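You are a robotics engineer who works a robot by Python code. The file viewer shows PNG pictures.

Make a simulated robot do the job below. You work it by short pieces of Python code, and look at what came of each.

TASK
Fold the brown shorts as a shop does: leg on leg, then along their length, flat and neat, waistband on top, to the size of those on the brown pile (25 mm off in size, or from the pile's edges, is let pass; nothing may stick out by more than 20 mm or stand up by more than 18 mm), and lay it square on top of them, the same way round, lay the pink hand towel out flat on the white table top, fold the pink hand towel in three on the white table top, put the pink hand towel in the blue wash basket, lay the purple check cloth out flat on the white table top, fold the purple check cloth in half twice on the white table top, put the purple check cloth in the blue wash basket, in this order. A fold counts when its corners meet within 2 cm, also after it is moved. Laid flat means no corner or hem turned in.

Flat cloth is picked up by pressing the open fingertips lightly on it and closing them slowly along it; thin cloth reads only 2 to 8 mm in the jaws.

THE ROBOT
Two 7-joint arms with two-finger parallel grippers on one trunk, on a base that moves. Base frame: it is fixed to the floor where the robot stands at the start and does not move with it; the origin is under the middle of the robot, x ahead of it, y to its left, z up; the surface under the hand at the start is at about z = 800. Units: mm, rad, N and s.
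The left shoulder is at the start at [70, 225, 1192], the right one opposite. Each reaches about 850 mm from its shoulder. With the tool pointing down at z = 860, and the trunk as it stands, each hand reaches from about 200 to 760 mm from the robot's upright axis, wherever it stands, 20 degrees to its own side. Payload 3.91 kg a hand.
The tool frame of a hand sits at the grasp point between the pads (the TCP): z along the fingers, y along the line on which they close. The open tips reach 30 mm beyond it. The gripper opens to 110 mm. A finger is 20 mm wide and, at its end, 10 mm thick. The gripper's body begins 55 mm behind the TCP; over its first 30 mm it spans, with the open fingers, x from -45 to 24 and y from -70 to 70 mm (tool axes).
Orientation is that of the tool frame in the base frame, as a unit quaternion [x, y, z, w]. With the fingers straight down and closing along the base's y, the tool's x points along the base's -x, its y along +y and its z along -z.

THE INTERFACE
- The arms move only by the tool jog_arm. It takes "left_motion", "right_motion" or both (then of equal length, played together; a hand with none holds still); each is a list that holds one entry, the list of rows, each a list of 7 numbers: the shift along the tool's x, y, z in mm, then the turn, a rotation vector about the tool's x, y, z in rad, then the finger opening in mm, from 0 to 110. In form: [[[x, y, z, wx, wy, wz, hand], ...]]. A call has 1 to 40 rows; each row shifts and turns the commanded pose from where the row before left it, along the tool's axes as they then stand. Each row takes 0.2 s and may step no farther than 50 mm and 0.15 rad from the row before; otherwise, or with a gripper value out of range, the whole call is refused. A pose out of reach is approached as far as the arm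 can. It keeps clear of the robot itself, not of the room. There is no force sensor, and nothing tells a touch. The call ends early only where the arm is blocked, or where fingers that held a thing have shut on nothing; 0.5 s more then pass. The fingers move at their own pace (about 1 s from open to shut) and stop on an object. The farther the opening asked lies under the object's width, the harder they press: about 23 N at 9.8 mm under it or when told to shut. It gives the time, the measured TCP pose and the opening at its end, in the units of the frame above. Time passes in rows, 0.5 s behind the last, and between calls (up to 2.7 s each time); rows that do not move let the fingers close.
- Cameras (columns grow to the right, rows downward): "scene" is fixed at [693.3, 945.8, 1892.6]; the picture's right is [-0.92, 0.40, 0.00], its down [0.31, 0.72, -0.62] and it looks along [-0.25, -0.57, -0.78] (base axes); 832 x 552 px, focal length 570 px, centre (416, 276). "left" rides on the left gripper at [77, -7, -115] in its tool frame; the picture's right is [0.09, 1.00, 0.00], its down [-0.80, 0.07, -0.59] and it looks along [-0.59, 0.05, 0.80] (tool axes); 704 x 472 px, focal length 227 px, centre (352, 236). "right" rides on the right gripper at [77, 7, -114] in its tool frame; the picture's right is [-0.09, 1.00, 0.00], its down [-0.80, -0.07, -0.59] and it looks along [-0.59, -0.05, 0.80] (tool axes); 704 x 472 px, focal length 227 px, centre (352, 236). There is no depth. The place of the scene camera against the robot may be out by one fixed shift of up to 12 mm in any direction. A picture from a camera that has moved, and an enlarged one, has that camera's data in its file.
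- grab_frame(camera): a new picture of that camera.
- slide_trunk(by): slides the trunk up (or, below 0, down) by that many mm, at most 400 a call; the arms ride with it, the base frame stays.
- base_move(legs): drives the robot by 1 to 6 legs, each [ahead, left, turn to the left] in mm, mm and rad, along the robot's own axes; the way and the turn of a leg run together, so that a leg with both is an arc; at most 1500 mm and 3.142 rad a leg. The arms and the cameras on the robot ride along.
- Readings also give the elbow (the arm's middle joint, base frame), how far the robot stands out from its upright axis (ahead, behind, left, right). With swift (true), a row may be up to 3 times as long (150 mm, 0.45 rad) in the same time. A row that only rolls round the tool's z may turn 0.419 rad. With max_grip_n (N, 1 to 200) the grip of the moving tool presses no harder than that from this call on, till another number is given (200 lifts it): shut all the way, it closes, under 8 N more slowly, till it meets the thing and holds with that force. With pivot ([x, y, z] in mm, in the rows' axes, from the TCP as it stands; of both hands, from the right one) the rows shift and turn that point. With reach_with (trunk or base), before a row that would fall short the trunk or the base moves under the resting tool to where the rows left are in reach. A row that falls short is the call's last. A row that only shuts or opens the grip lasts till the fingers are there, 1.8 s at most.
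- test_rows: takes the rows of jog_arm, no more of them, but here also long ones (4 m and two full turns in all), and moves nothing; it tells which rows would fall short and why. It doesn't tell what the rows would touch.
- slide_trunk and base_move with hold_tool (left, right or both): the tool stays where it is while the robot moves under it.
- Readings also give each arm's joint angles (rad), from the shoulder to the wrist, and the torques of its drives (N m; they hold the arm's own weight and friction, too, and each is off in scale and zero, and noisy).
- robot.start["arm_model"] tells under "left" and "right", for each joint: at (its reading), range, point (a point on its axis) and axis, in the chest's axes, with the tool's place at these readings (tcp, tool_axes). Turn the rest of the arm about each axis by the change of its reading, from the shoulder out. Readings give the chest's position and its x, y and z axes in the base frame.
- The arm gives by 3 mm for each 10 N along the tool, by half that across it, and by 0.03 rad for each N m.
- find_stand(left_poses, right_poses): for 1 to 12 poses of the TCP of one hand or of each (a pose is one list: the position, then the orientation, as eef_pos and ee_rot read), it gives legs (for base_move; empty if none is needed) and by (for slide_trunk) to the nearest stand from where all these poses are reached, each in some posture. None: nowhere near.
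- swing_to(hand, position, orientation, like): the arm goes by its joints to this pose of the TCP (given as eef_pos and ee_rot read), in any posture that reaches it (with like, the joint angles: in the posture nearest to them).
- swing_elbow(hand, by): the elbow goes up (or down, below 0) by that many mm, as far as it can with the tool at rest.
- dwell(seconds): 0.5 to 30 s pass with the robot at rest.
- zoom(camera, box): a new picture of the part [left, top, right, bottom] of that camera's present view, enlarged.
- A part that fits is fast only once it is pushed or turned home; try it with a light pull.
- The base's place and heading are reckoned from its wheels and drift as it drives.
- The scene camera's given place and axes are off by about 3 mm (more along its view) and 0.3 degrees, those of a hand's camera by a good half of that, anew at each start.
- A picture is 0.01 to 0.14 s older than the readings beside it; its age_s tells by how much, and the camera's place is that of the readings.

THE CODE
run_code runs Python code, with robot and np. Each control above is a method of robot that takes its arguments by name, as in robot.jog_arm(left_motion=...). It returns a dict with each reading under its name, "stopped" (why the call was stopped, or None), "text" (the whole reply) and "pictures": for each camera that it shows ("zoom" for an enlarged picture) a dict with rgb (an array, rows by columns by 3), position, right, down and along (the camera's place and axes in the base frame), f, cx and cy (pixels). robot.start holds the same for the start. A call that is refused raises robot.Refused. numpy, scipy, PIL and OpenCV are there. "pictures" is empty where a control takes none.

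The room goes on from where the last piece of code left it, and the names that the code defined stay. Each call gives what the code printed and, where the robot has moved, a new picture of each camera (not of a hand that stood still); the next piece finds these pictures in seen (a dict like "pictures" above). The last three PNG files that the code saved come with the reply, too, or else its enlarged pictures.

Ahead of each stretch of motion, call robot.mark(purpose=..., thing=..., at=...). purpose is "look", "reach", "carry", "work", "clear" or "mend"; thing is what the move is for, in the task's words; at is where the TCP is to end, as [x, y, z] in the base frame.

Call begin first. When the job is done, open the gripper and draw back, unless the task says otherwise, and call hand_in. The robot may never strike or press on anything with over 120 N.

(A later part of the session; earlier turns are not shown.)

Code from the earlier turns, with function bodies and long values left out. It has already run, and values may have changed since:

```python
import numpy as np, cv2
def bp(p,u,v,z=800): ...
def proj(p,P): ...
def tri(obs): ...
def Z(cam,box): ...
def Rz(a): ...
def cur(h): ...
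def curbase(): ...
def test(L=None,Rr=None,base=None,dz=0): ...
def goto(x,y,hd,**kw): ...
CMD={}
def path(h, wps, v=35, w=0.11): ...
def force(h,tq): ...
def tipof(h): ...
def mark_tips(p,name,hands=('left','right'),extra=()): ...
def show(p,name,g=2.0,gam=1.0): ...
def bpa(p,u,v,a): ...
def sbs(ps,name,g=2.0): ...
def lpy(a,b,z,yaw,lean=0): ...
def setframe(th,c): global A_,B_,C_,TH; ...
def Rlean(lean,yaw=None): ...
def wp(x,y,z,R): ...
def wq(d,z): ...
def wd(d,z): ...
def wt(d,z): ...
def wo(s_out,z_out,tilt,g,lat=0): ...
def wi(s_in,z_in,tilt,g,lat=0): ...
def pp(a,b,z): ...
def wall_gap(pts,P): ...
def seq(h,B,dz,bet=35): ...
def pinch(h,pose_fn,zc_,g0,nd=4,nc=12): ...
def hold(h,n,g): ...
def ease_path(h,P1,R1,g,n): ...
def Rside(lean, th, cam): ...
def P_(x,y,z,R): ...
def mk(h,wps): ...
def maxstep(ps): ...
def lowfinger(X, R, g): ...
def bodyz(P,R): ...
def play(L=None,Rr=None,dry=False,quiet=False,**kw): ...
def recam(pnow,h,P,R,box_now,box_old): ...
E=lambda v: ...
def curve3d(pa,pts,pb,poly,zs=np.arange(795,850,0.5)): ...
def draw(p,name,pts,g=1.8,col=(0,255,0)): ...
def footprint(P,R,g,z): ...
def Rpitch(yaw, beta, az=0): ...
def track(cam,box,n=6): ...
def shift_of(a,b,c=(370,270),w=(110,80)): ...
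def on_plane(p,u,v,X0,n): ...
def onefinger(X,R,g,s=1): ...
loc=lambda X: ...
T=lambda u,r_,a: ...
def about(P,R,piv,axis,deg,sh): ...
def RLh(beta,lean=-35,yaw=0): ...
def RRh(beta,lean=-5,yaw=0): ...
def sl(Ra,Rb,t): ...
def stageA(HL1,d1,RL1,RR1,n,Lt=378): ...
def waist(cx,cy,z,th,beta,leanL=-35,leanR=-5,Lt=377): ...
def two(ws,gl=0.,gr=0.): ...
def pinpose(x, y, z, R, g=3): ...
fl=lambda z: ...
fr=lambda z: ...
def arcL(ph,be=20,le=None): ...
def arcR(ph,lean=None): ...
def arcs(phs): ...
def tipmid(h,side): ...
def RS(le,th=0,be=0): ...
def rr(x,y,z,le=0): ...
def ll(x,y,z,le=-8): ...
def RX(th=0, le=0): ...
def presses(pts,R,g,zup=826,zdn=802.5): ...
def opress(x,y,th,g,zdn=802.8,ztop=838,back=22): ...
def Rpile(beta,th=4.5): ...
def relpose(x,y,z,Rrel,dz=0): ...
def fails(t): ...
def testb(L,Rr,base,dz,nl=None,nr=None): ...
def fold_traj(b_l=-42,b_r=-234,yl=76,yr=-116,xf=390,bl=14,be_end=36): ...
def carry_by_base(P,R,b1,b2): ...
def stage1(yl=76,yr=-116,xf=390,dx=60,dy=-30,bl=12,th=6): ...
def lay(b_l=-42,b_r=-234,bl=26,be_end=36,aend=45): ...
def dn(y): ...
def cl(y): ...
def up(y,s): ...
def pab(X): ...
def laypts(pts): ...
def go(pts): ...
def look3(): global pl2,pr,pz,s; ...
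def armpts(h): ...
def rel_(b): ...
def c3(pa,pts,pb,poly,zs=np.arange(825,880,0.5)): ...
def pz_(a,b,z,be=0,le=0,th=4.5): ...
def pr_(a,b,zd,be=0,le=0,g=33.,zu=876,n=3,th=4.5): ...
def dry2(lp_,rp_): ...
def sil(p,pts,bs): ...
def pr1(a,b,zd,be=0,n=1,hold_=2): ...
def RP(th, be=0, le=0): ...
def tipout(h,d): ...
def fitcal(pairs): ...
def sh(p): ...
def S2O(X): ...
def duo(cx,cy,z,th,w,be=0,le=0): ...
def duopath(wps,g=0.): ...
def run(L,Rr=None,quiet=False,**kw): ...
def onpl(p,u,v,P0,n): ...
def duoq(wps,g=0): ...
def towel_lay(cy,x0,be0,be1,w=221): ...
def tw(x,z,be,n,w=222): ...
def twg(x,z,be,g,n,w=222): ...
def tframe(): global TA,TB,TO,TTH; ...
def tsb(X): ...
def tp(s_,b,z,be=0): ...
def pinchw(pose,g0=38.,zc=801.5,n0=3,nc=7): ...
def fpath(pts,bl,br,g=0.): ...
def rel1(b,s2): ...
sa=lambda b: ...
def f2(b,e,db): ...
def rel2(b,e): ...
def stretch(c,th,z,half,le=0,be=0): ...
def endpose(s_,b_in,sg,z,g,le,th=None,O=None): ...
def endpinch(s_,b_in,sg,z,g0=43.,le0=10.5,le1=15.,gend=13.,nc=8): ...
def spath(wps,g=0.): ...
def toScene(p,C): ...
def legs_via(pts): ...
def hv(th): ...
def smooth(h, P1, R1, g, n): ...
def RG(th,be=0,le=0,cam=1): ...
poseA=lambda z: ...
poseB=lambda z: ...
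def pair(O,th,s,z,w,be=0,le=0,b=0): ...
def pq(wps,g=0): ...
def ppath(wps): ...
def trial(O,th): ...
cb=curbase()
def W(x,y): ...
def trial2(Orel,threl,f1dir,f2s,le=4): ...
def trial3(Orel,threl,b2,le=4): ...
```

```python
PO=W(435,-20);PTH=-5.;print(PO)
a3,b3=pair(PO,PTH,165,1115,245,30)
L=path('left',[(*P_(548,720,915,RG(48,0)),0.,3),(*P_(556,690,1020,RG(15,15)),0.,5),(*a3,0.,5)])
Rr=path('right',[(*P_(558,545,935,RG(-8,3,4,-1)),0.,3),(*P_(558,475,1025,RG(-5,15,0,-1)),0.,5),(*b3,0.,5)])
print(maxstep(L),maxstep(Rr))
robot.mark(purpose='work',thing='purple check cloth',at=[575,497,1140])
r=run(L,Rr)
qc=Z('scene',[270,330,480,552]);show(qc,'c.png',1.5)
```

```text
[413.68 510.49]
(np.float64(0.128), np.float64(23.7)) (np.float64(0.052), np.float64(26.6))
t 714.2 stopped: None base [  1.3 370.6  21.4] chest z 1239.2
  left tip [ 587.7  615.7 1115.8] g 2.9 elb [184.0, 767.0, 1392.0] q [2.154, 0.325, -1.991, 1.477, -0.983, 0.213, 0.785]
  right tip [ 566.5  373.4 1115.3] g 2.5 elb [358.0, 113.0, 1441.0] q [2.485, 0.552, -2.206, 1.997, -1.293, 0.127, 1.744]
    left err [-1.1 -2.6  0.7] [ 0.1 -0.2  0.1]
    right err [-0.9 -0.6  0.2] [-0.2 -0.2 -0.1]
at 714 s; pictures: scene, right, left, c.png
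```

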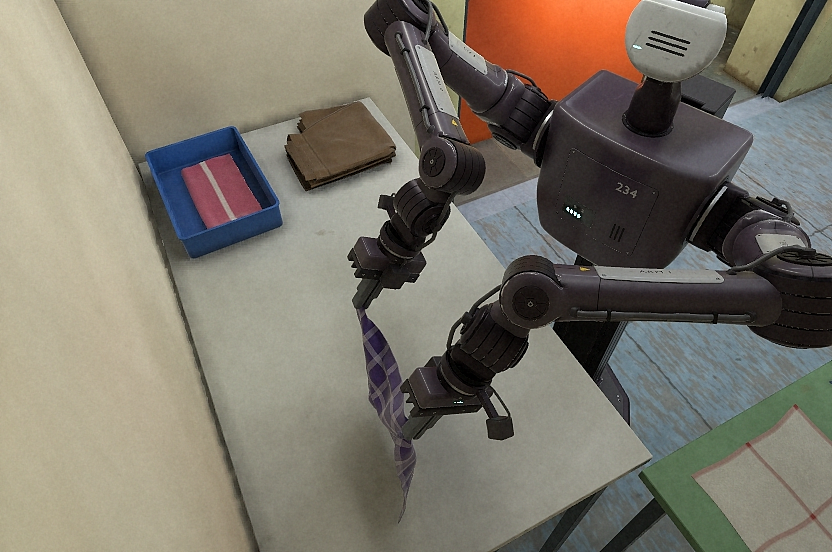

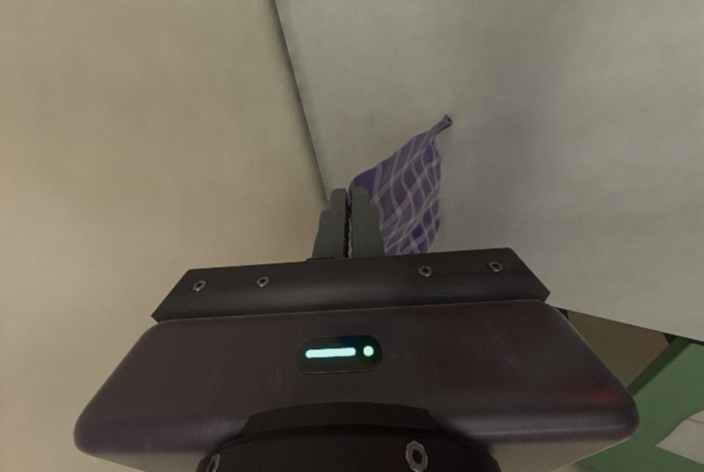

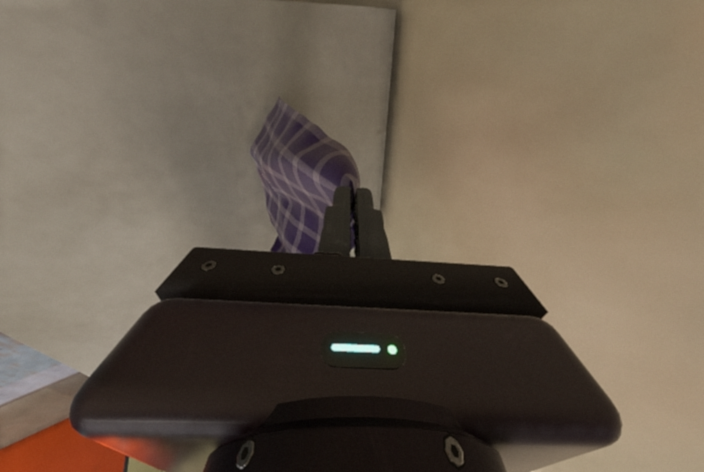

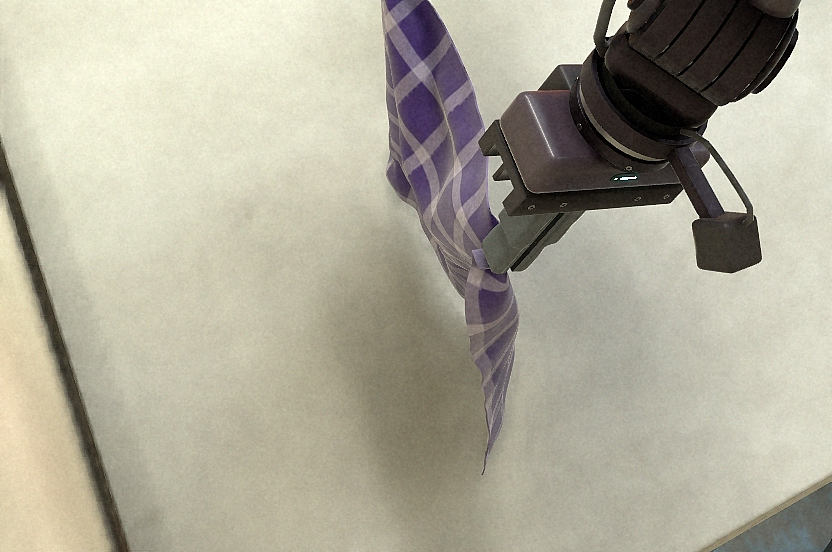

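```python
ha=Z('right',[340,100,470,265]);show(ha,'a.png',1.8)
hb=Z('left',[235,90,375,265]);show(hb,'b.png',1.8)
hc=Z('scene',[330,290,450,530]);show(hc,'c.png',1.5)
```

```text
at 718 s; pictures: a.png, b.png, c.png
```

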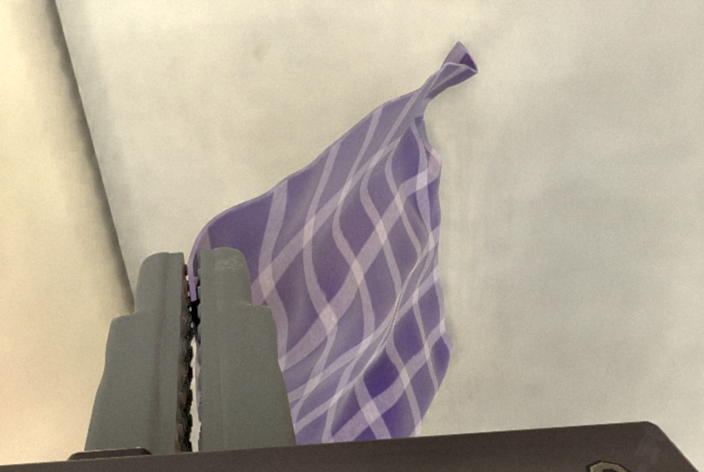

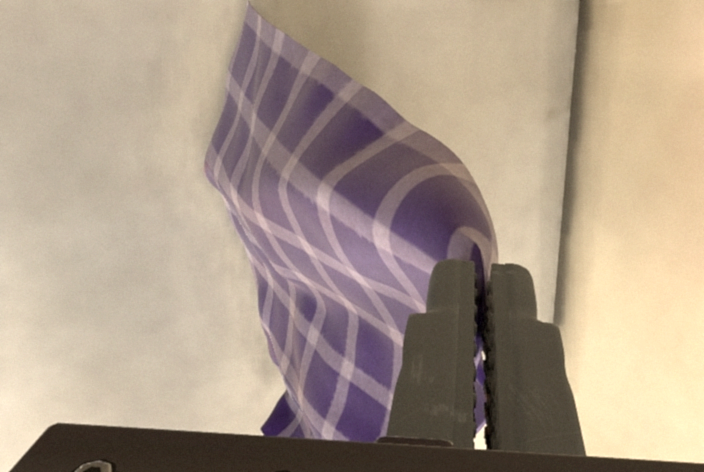

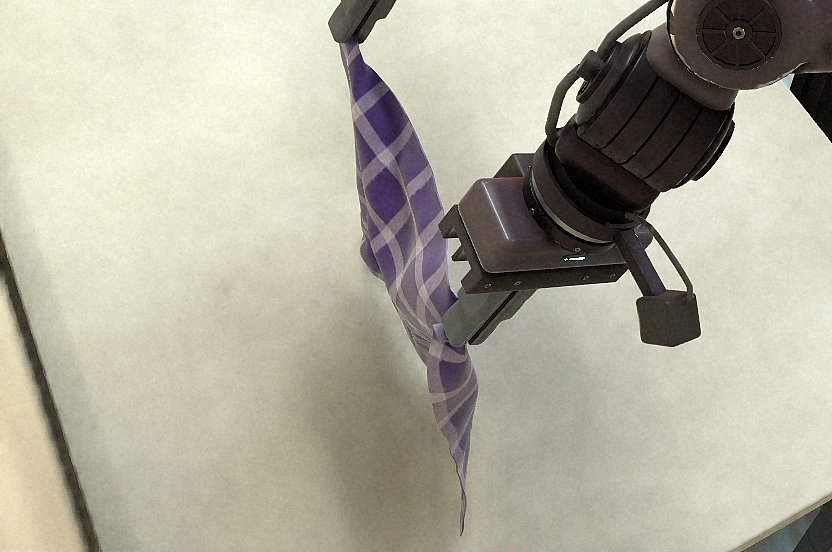

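```python
hs=sh(hc)
for nm,o in {'C':[(hb,248,3),(hs,462,537)],'D1':[(ha,460,42),(hs,362,243)],'D2':[(ha,478,70),(hs,380,278)],'D3':[(ha,460,42),(hs,380,278)],'D4':[(ha,478,70),(hb,262,430)],'D5':[(ha,460,42),(hb,262,430)]}.items():
    X,e=tri(o);print(nm,X.round(1),np.round(e,1))
for z in (800,830,860): print(z,bp(ha,460,42,z),bp(ha,478,70,z),bp(hb,248,3,z))
ha2=Z('right',[415,105,465,150]);show(ha2,'a.png',1.8)
hc2=Z('scene',[345,375,415,450]);show(hc2,'c.png',1.5)
hb2=Z('left',[240,80,330,170]);show(hb2,'b.png',1.8)
```

```text
C [608.1 653.9 819.7] [0.5 0.5]
D1 [577.7 371.3 787.4] [1.1 1.1]
D2 [572.5 394.2 752.5] [1.9 1.9]
D3 [578.8 383.2 740.1] [11.3 11.3]
D4 [553.3 376.  847.8] [3. 3.]
D5 [559.8 364.4 835.8] [8.5 8.5]
800 [576.08 368.9  800.  ] [565.24 384.61 800.  ] [612.26 652.26 800.  ]
830 [569.7  364.43 830.  ] [559.6  379.06 830.  ] [605.65 655.53 830.  ]
860 [563.32 359.96 860.  ] [553.97 373.51 860.  ] [599.04 658.8  860.  ]
at 718 s; pictures: a.png, c.png, b.png
```

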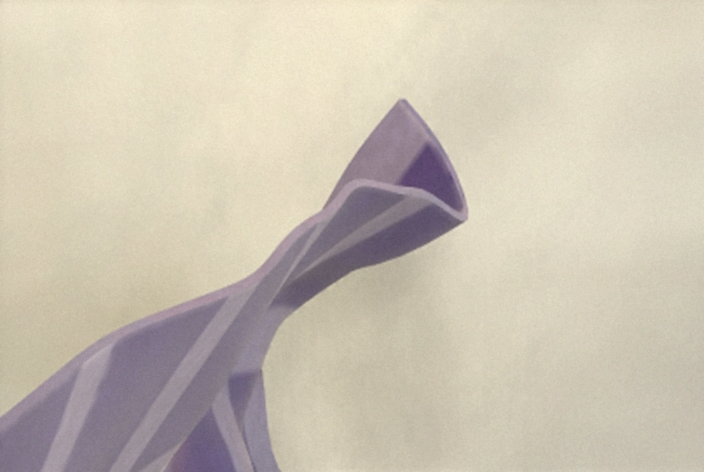

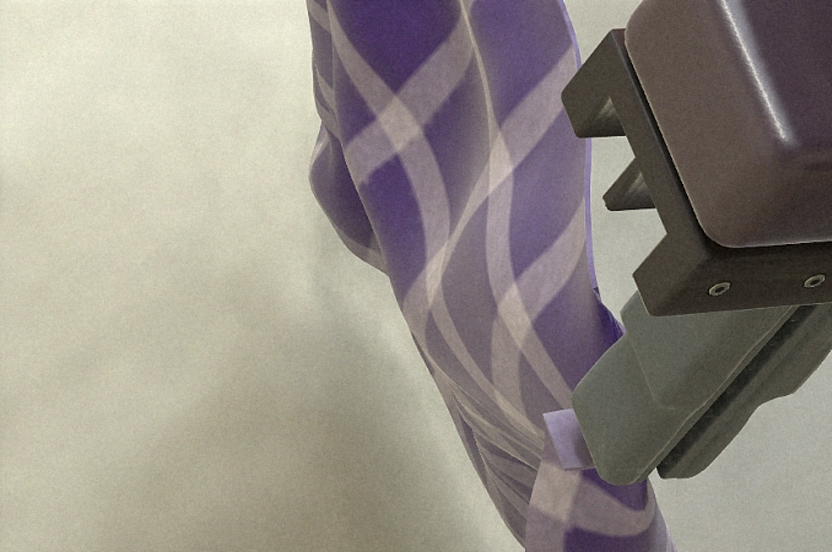

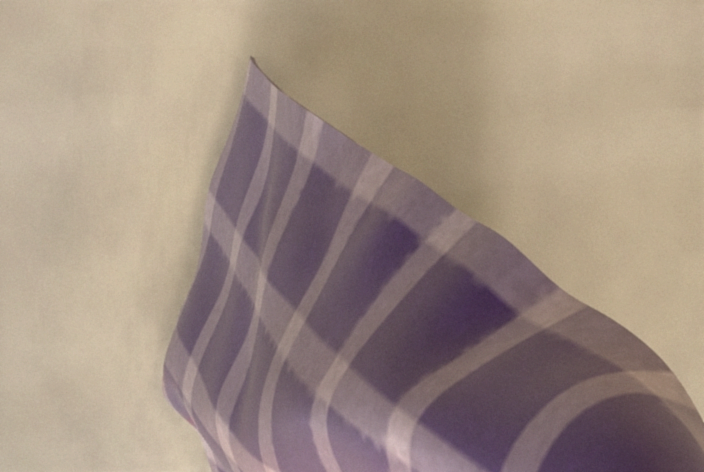

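```python
def tipof(h):
    P,R=cur(h);return P+R[:,2]*30
tl,tr=tipof('left'),tipof('right');m=(tl+tr)/2
print(proj(hs,np.array([tl,tr,m,m-[0,0,50],m-[0,0,100],m-[30,0,0]])).round())
hc3=Z('scene',[340,295,430,400]);show(hc3,'c.png',1.6)
print(proj(sh(hc3),np.array([tl,tr])).round())
ha3=Z('right',[370,170,460,260]);show(ha3,'a.png',1.8)
hb3=Z('left',[255,170,345,260]);show(hb3,'b.png',1.8)
```

```text
[[462. 328.]
 [345.  32.]
 [399. 168.]
 [402. 204.]
 [405. 237.]
 [439. 151.]]
[[547. 724.]
 [281.  47.]]
at 718 s; pictures: c.png, a.png, b.png
```

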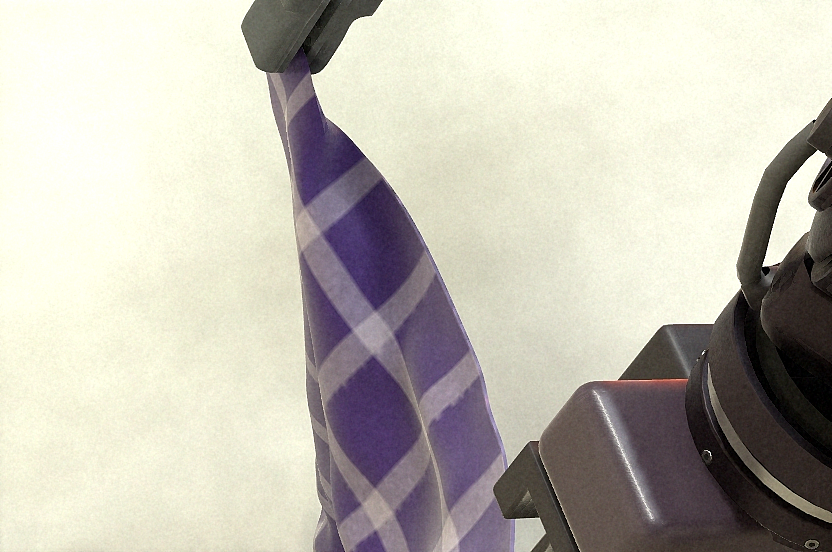

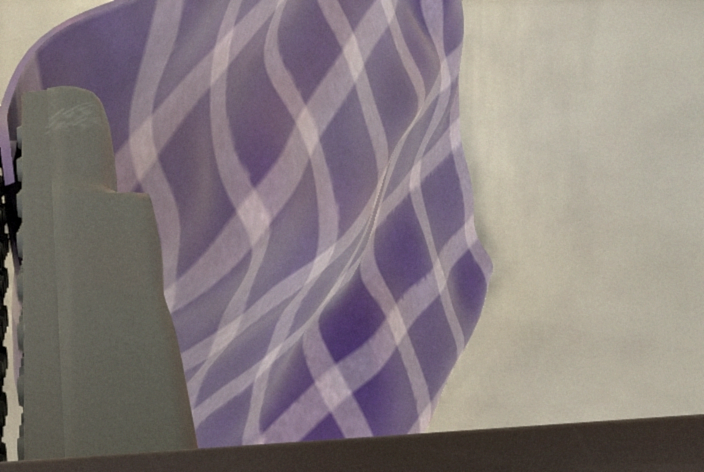

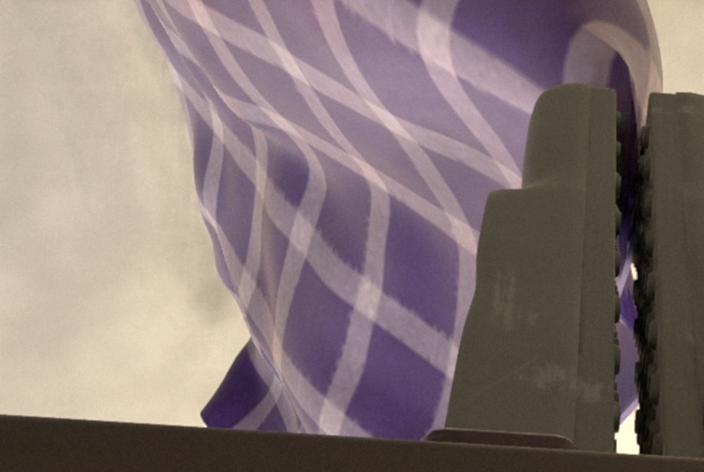

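```python
L,Rr=ppath([(PO,PTH,175,1135,280,30,0,0.,4)])
robot.mark(purpose='work',thing='purple check cloth',at=[575,496,1160])
r=run(L,Rr)
hc=Z('scene',[320,270,450,530]);show(hc,'c.png',1.5)
ha=Z('right',[340,100,470,265]);show(ha,'a.png',1.8)
hb=Z('left',[235,90,375,265]);show(hb,'b.png',1.8)
```

```text
t 719.2 stopped: None base [  1.3 370.6  21.4] chest z 1239.2
  left tip [ 600.   628.6 1136. ] g 2.9 elb [183.0, 764.0, 1396.0] q [2.166, 0.314, -1.993, 1.388, -0.993, 0.283, 0.721]
  right tip [ 575.6  358.3 1136. ] g 2.5 elb [350.0, 92.0, 1441.0] q [2.532, 0.618, -2.21, 1.986, -1.309, 0.15, 1.662]
    left err [-0.3 -5.8  0.9] [-0.4 -0.2 -0.5]
    right err [-0.3  2.1  1. ] [ 0.6 -0.1  0.4]
at 720 s; pictures: scene, right, left, c.png, a.png, b.png
```

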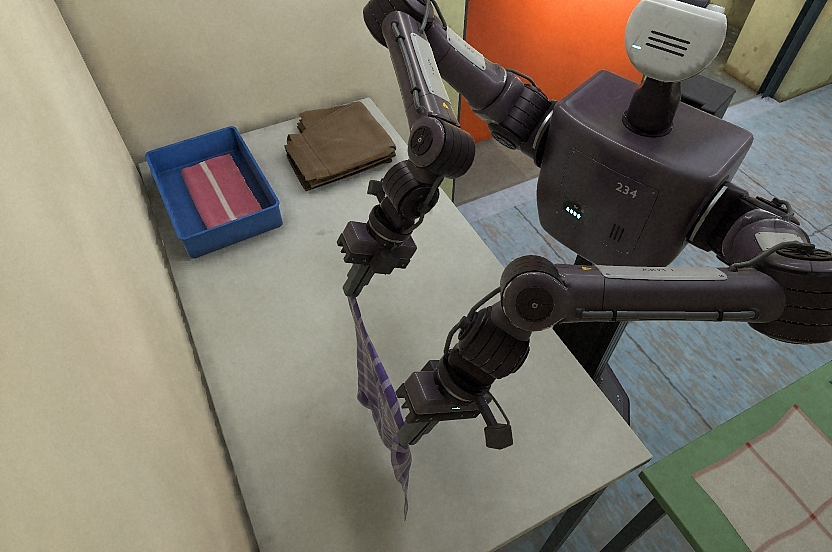

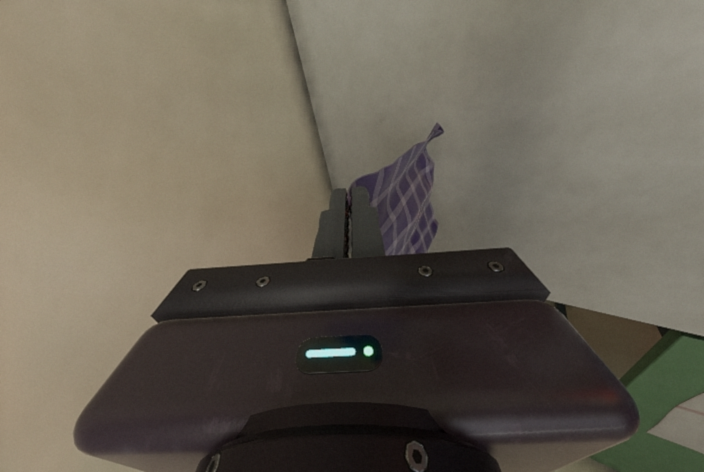

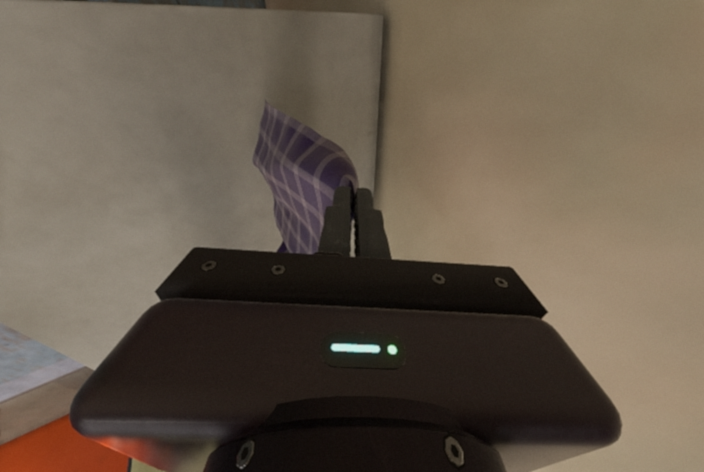

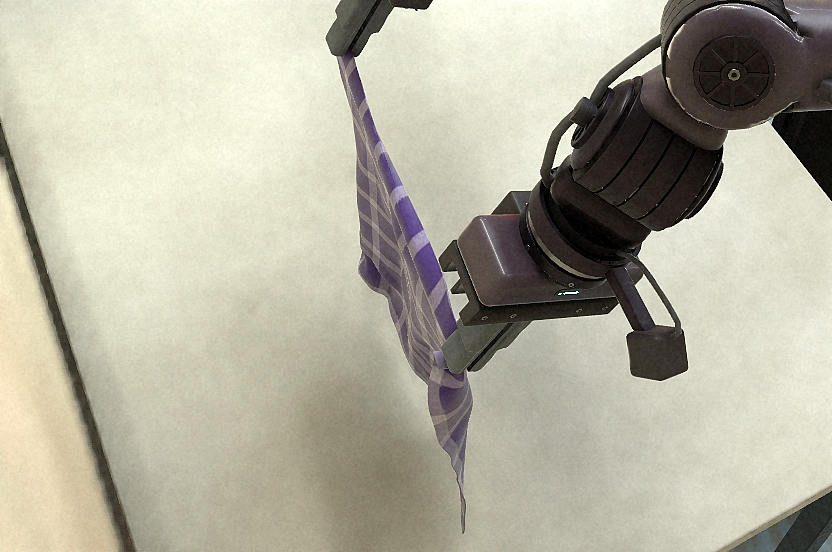

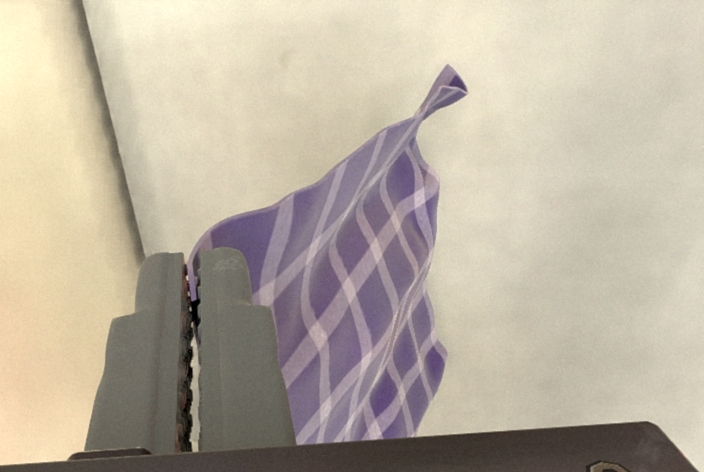

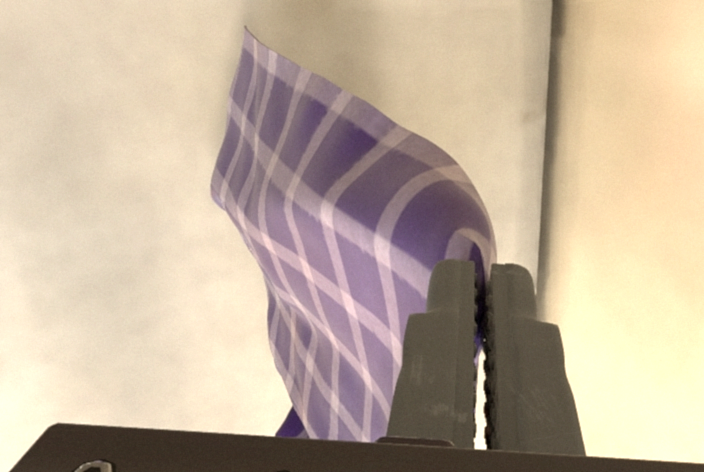

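```python
def layw(s0,send):
    d=s0-send
    return [(PO,PTH,s0,1128,266,38,0,0.,2),(PO,PTH,s0-12,1106,266,38,0,0.,1),(PO,PTH,s0-50,1088,266,36,0,0.,2),(PO,PTH,s0-95,1052,266,34,0,0.,2),
            (PO,PTH,s0-95-(d-95)*.35,975,266,32,0,0.,3),(PO,PTH,s0-95-(d-95)*.8,872,266,30,0,0.,4),(PO,PTH,send,835,267,30,0,0.,2),(PO,PTH,send-6,810,268,30,0,0.,2)]
for s0,send in [(225,-135),(210,-150)]:
    L,Rr=ppath(layw(s0,send));print(s0,send,maxstep(L),fails(play(L,Rr,dry=True)))
    for w in layw(s0,send): print('  ',round(w[2]),w[3],round(w[2]+297-(w[3]-800)),end=';')
    print()
```

```text
225 -135 (np.float64(0.07), np.float64(39.8)) {'right': ('14, 15, 16', "meet the robot's body", '26.0')}
   225 1128 194;   213 1106 204;   175 1088 184;   130 1052 175;   37 975 159;   -82 872 143;   -135 835 127;   -141 810 146;
210 -150 (np.float64(0.07), np.float64(39.8)) {'right': ('13, 14, 15, 16', "meet the robot's body", '10.0')}
   210 1128 179;   198 1106 189;   160 1088 169;   115 1052 160;   22 975 144;   -97 872 128;   -150 835 112;   -156 810 131;
at 720 s; pictures: scene
```

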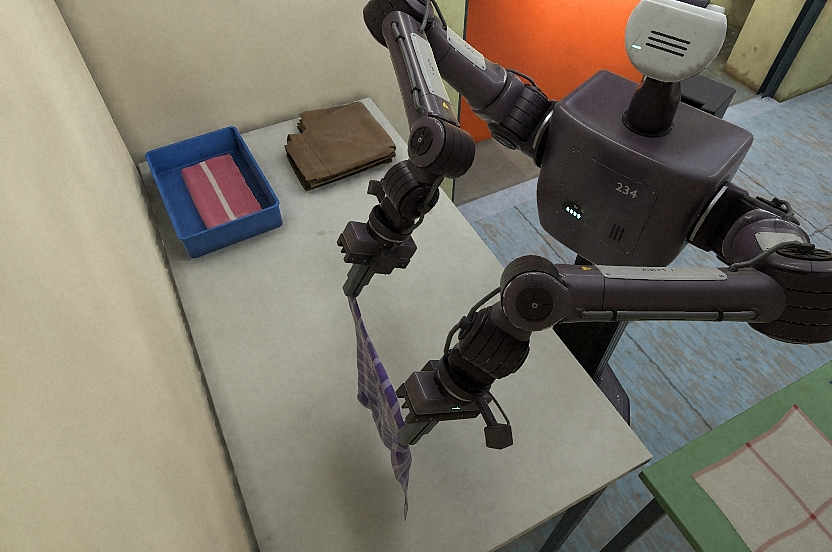

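```python
def trial4(Orel,threl):
    O=W(*Orel);th=cb[2]+threl
    lay=[(O,th,215,1128,266,38),(O,th,130,1052,266,34),(O,th,0,930,266,30),(O,th,-140,808,268,30),(O,th,-140,900,268,10)]
    f1=[(O,th,150,860,275,-3),(O,th,152,801,275,-3),(O,th,0,900,275,10),(O,th,-140,810,275,28),(O,th,-140,900,275,10)]
    return fails(test(*pq(lay+f1)))
for a in [((445,0),-10),((460,0),-10),((450,-15),-15),((450,0),0)]:
    print(a,trial4(*a))
```

```text
((445, 0), -10) {'right': ('4, 9', "meet the robot's body", '35.0')}
((460, 0), -10) {'right': ('4', "meet the robot's body", '12.0')}
((450, -15), -15) {'left': ('7', 'joint 3 at its end (1 is at the shoulder)', '20.0'), 'right': ('4, 9', "meet the robot's body", '42.0')}
((450, 0), 0) {}
at 720 s; pictures: scene
```

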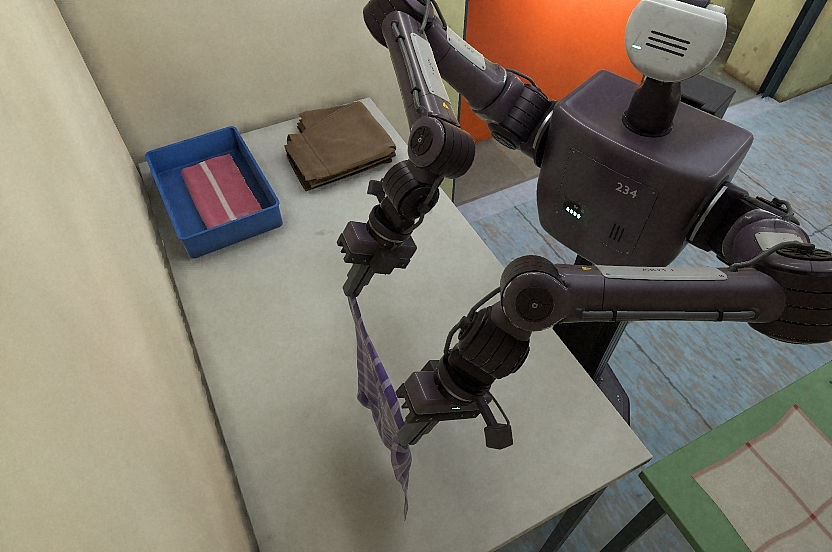

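```python
robot.mark(purpose='carry',thing='purple check cloth',at=[530,90,1160])
r=goto(0,335,-15);CMD.clear()
cb=curbase();print(cb)
```

```text
t 722.2 stopped: None base [ -0.6 334.1 -14.3] chest z 1239.2
  left tip [ 638.2  194.4 1136.5] g 2.9 elb [379.0, 547.0, 1396.0] q [2.168, 0.316, -1.993, 1.388, -0.995, 0.283, 0.721]
  right tip [ 459.2  -11.2 1136. ] g 2.5 elb [120.0, -96.0, 1441.0] q [2.532, 0.62, -2.21, 1.988, -1.309, 0.148, 1.662]
(-0.6, 334.1, np.float64(-14.32394487827058))
at 722 s; pictures: scene, right, left
```

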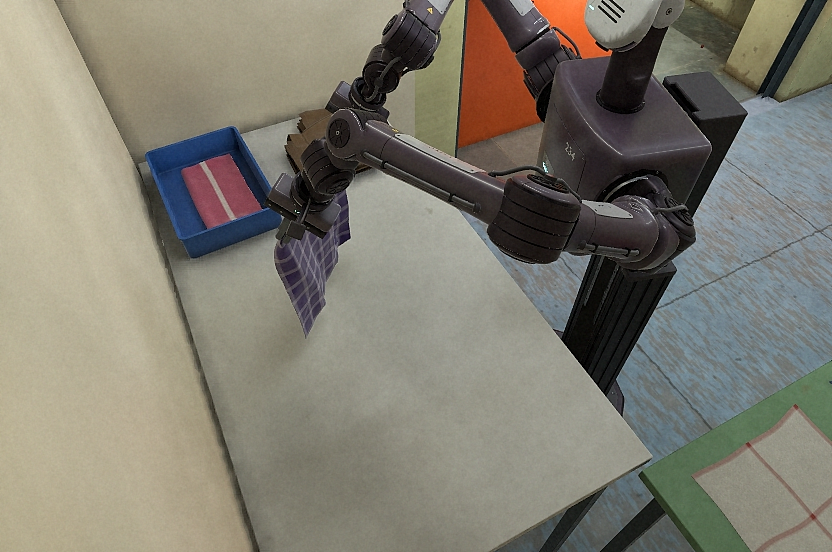

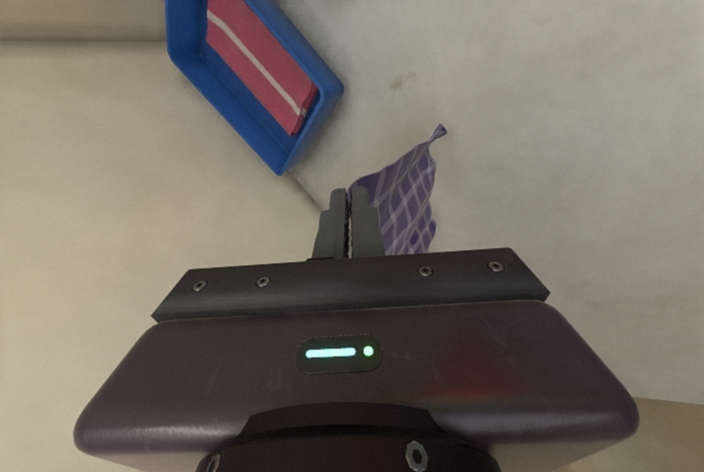

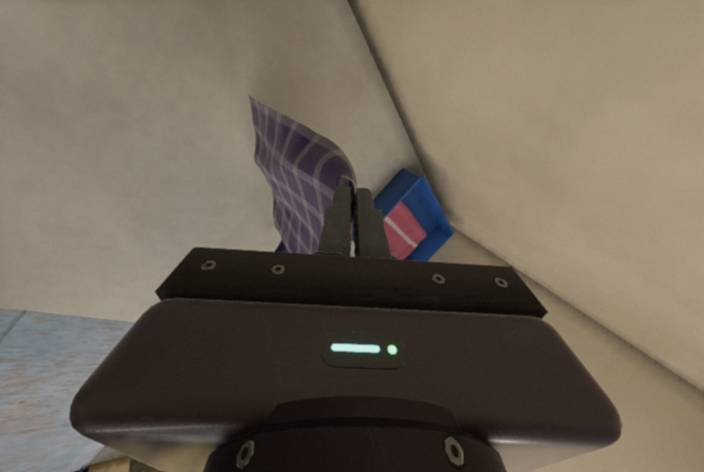

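```python
hc=Z('scene',[250,180,390,345]);show(hc,'c.png',1.6)
PO=W(452,0);PTH=float(cb[2])
L,Rr=ppath([(PO,PTH,222,1130,264,38,0,0.,7)])
print(maxstep(L),maxstep(Rr))
robot.mark(purpose='carry',thing='purple check cloth',at=[635,172,1155])
r=run(L,Rr)
print(np.linalg.norm(tipof('left')-tipof('right')))
```

```text
(np.float64(0.07), np.float64(14.8)) (np.float64(0.068), np.float64(23.0))
t 727.9 stopped: None base [ -0.6 334.  -14.3] chest z 1239.3
  left tip [ 686.2  294.4 1129.2] g 2.9 elb [376.0, 595.0, 1390.0] q [2.183, 0.475, -2.04, 1.541, -1.077, -0.033, 1.073]
  right tip [ 621.2   38.7 1128.9] g 2.5 elb [196.0, -57.0, 1417.0] q [2.295, 0.408, -2.218, 1.562, -0.946, 0.059, 1.155]
    left err [ 1.1 -0.8 -0.7] [-0.1  0.1  0.1]
    right err [ 1.5 -0.8 -1. ] [ 0.2  0.2 -0.1]
263.87438004764425
at 728 s; pictures: scene, right, left, c.png
```

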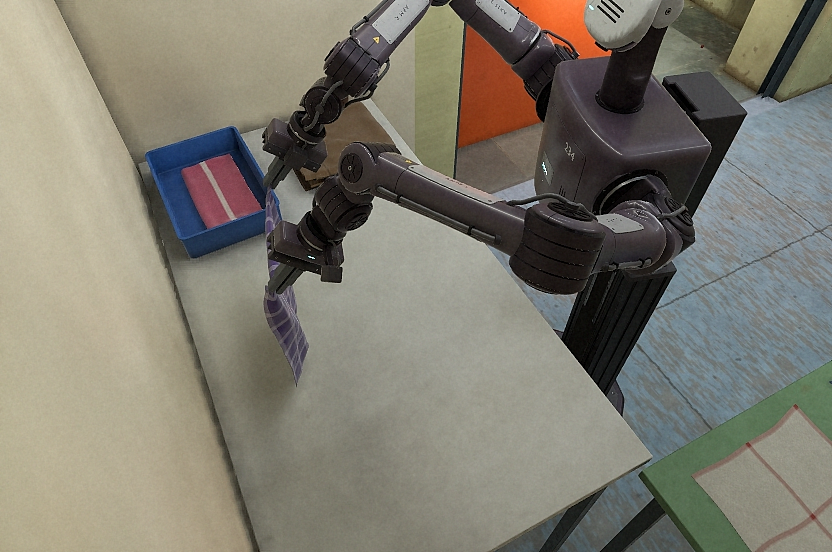

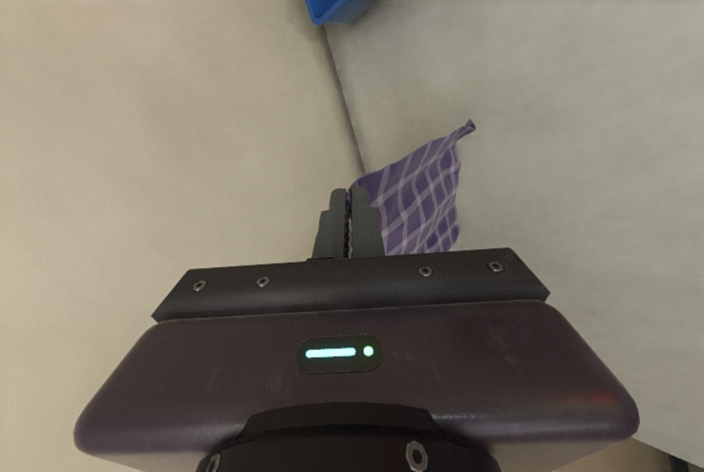

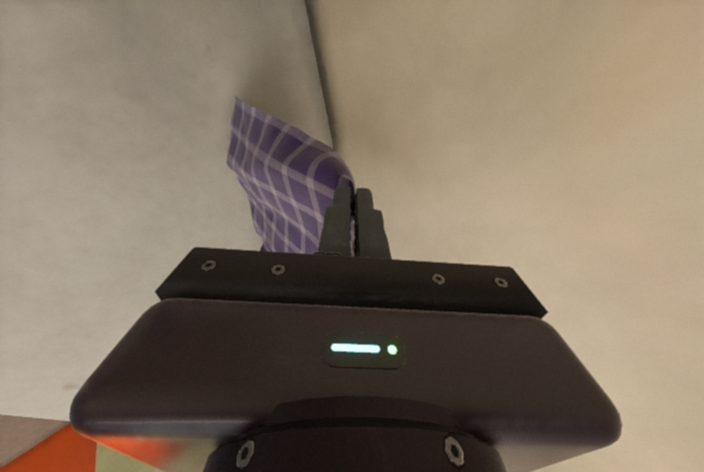

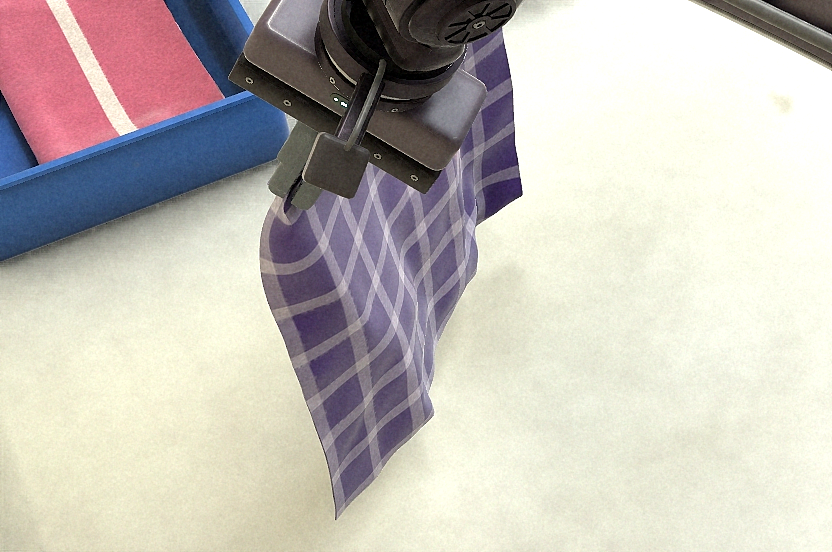

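```python
L,Rr=ppath([(PO,PTH,212,1112,265,38,0,0.,1),(PO,PTH,170,1090,266,36,0,0.,2),(PO,PTH,122,1050,266,34,0,0.,2),(PO,PTH,85,1014,266,33,0,0.,2)])
robot.mark(purpose='work',thing='purple check cloth',at=[505,205,1040])
r=run(L,Rr)
hc=Z('scene',[240,220,420,400]);show(hc,'c.png',1.3)
```

```text
t 730.1 stopped: None base [ -0.6 334.  -14.3] chest z 1239.4
  left tip [ 553.   329.5 1013.5] g 2.9 elb [377.0, 641.0, 1359.9] q [2.11, 0.644, -2.084, 2.07, -1.1, -0.276, 1.365]
  right tip [ 487.4   71.6 1013.2] g 2.5 elb [182.0, -107.0, 1376.0] q [2.173, 0.602, -2.162, 2.073, -1.04, -0.251, 1.395]
    left err [ 0.4 -0.6 -0.5] [-0.1  0.  -0.2]
    right err [ 0.5 -0.8 -0.9] [ 0.1 -0.1  0. ]
at 730 s; pictures: scene, right, left, c.png
```

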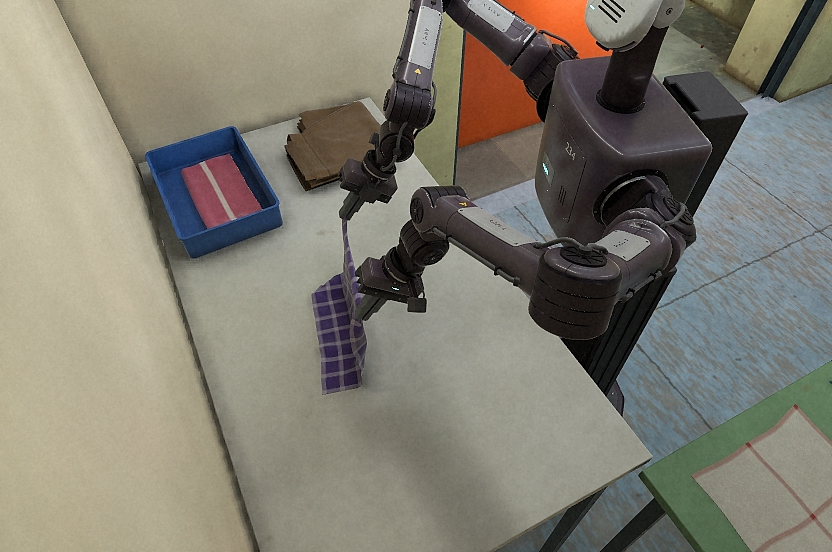

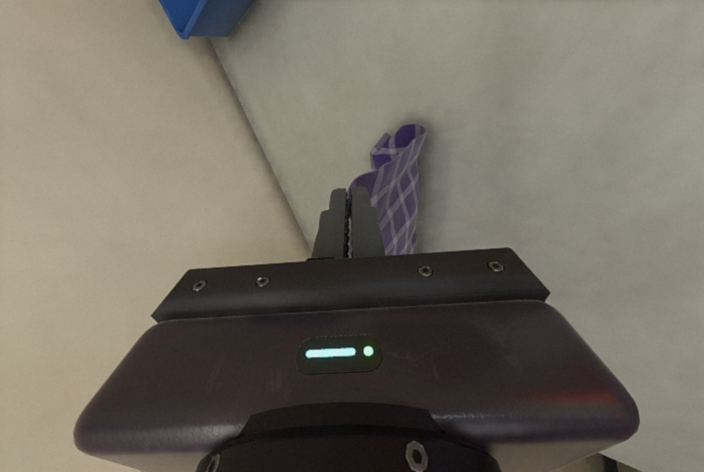

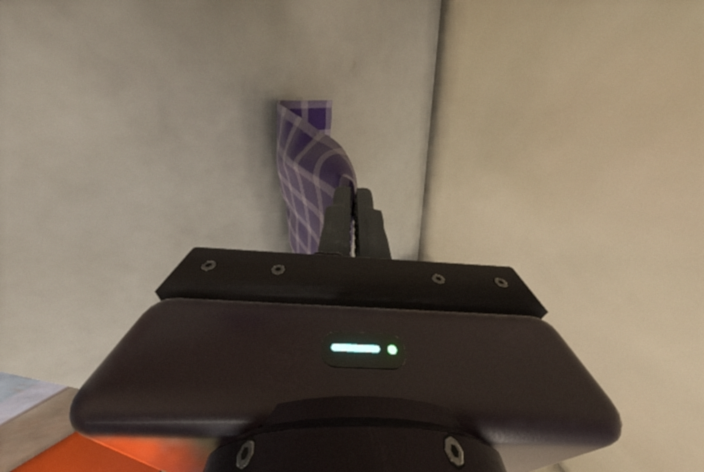

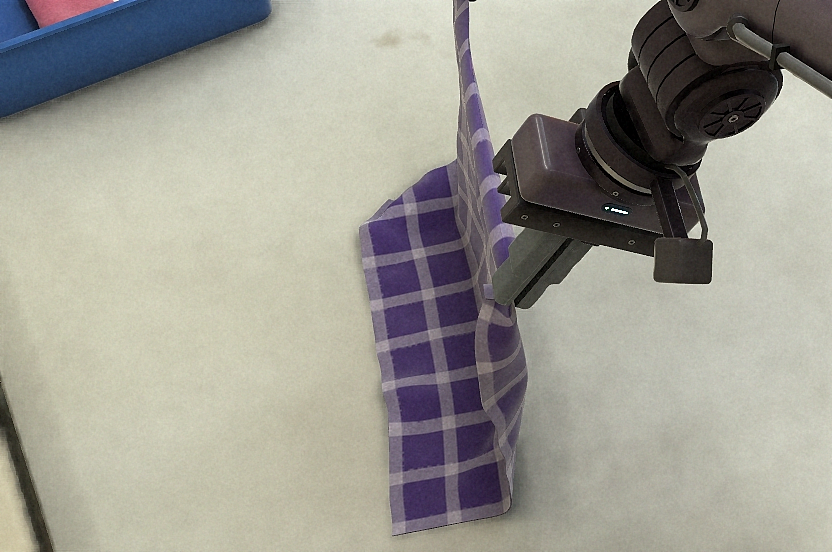

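```python
ha=Z('right',[355,110,445,185]);show(ha,'a.png',2)
hc=Z('scene',[295,260,365,315]);show(hc,'c.png',1.5)
```

```text
at 731 s; pictures: a.png, c.png
```

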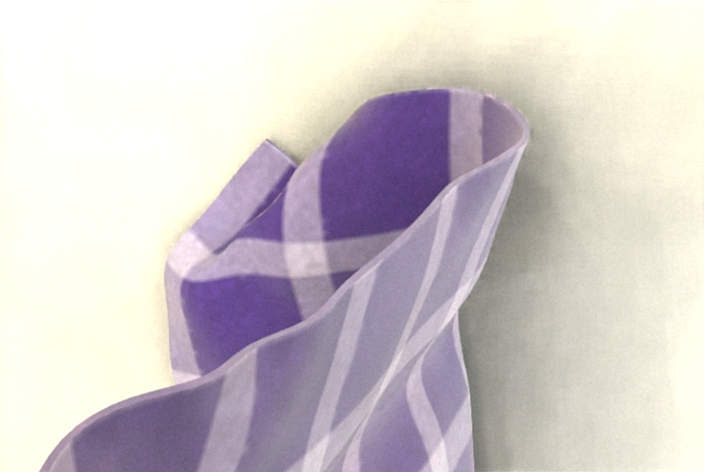

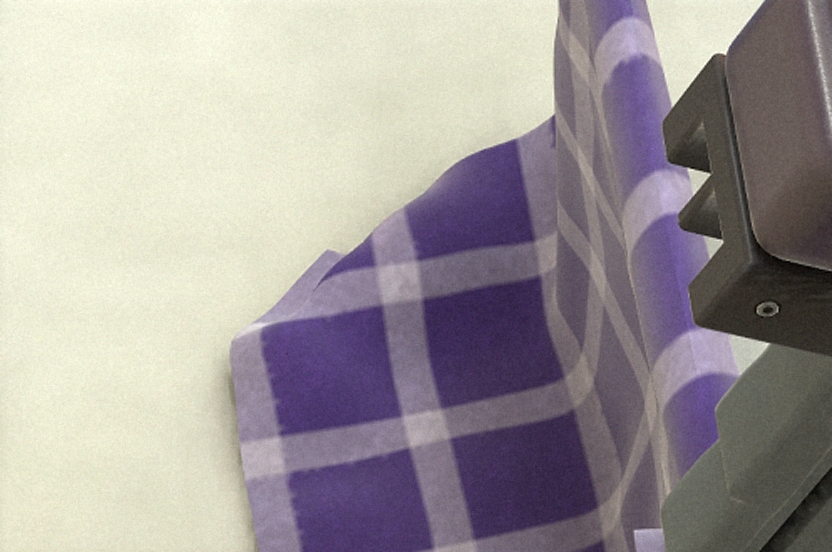

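```python
def sb(X,O=None,th=None):
    O=PO if O is None else O;th=PTH if th is None else th
    d=np.asarray(X)[...,:2]-O;return np.stack([d@hv(th),d@hv(th+90)],-1)
hb=Z('left',[270,85,350,150]);show(hb,'b.png',1.8)
print(sb(bp(seen['left'],331,101,801)),sb(bp(ha,270,142,802)),sb(bp(ha,170,260,802)),sb(bp(ha,450,90,802)))
```

```text
[183.1 168.8] [ 163.18 -129.01] [191.54 -99.3 ] [ 120.24 -141.37]
at 731 s; pictures: b.png
```

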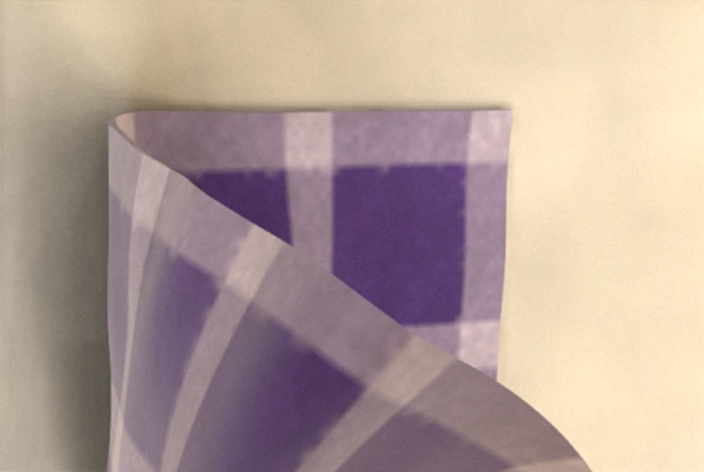

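```python
L,Rr=ppath([(PO,PTH,-5,935,266,32,0,0.,4),(PO,PTH,-78,874,266,30,0,0.,3),(PO,PTH,-130,838,267,30,0,0.,2)])
r=run(L,Rr)
hc=Z('scene',[290,230,480,400]);show(hc,'c.png',1.3)
ha=Z('right',[240,100,440,265]);show(ha,'a.png',1.8)
hb=Z('left',[265,100,465,265]);show(hb,'b.png',1.8)
```

```text
t 733.6 stopped: None base [ -0.6 334.  -14.3] chest z 1238.3
  left tip [345.4 382.4 837.3] g 2.9 elb [422.0, 557.0, 1232.0] q [1.595, 0.379, -2.286, 2.391, -1.302, -0.97, 2.058]
  right tip [279.4 125.  837.5] g 2.5 elb [260.0, -69.0, 1234.0] q [1.602, 0.389, -2.292, 2.395, -1.274, -0.974, 2.028]
    left err [ 0.9 -1.4 -0.8] [ 0.1 -0.2 -0. ]
    right err [ 0.9 -0.2 -0.6] [ 0.1 -0.2  0.1]
at 734 s; pictures: scene, right, left, c.png, a.png, b.png
```

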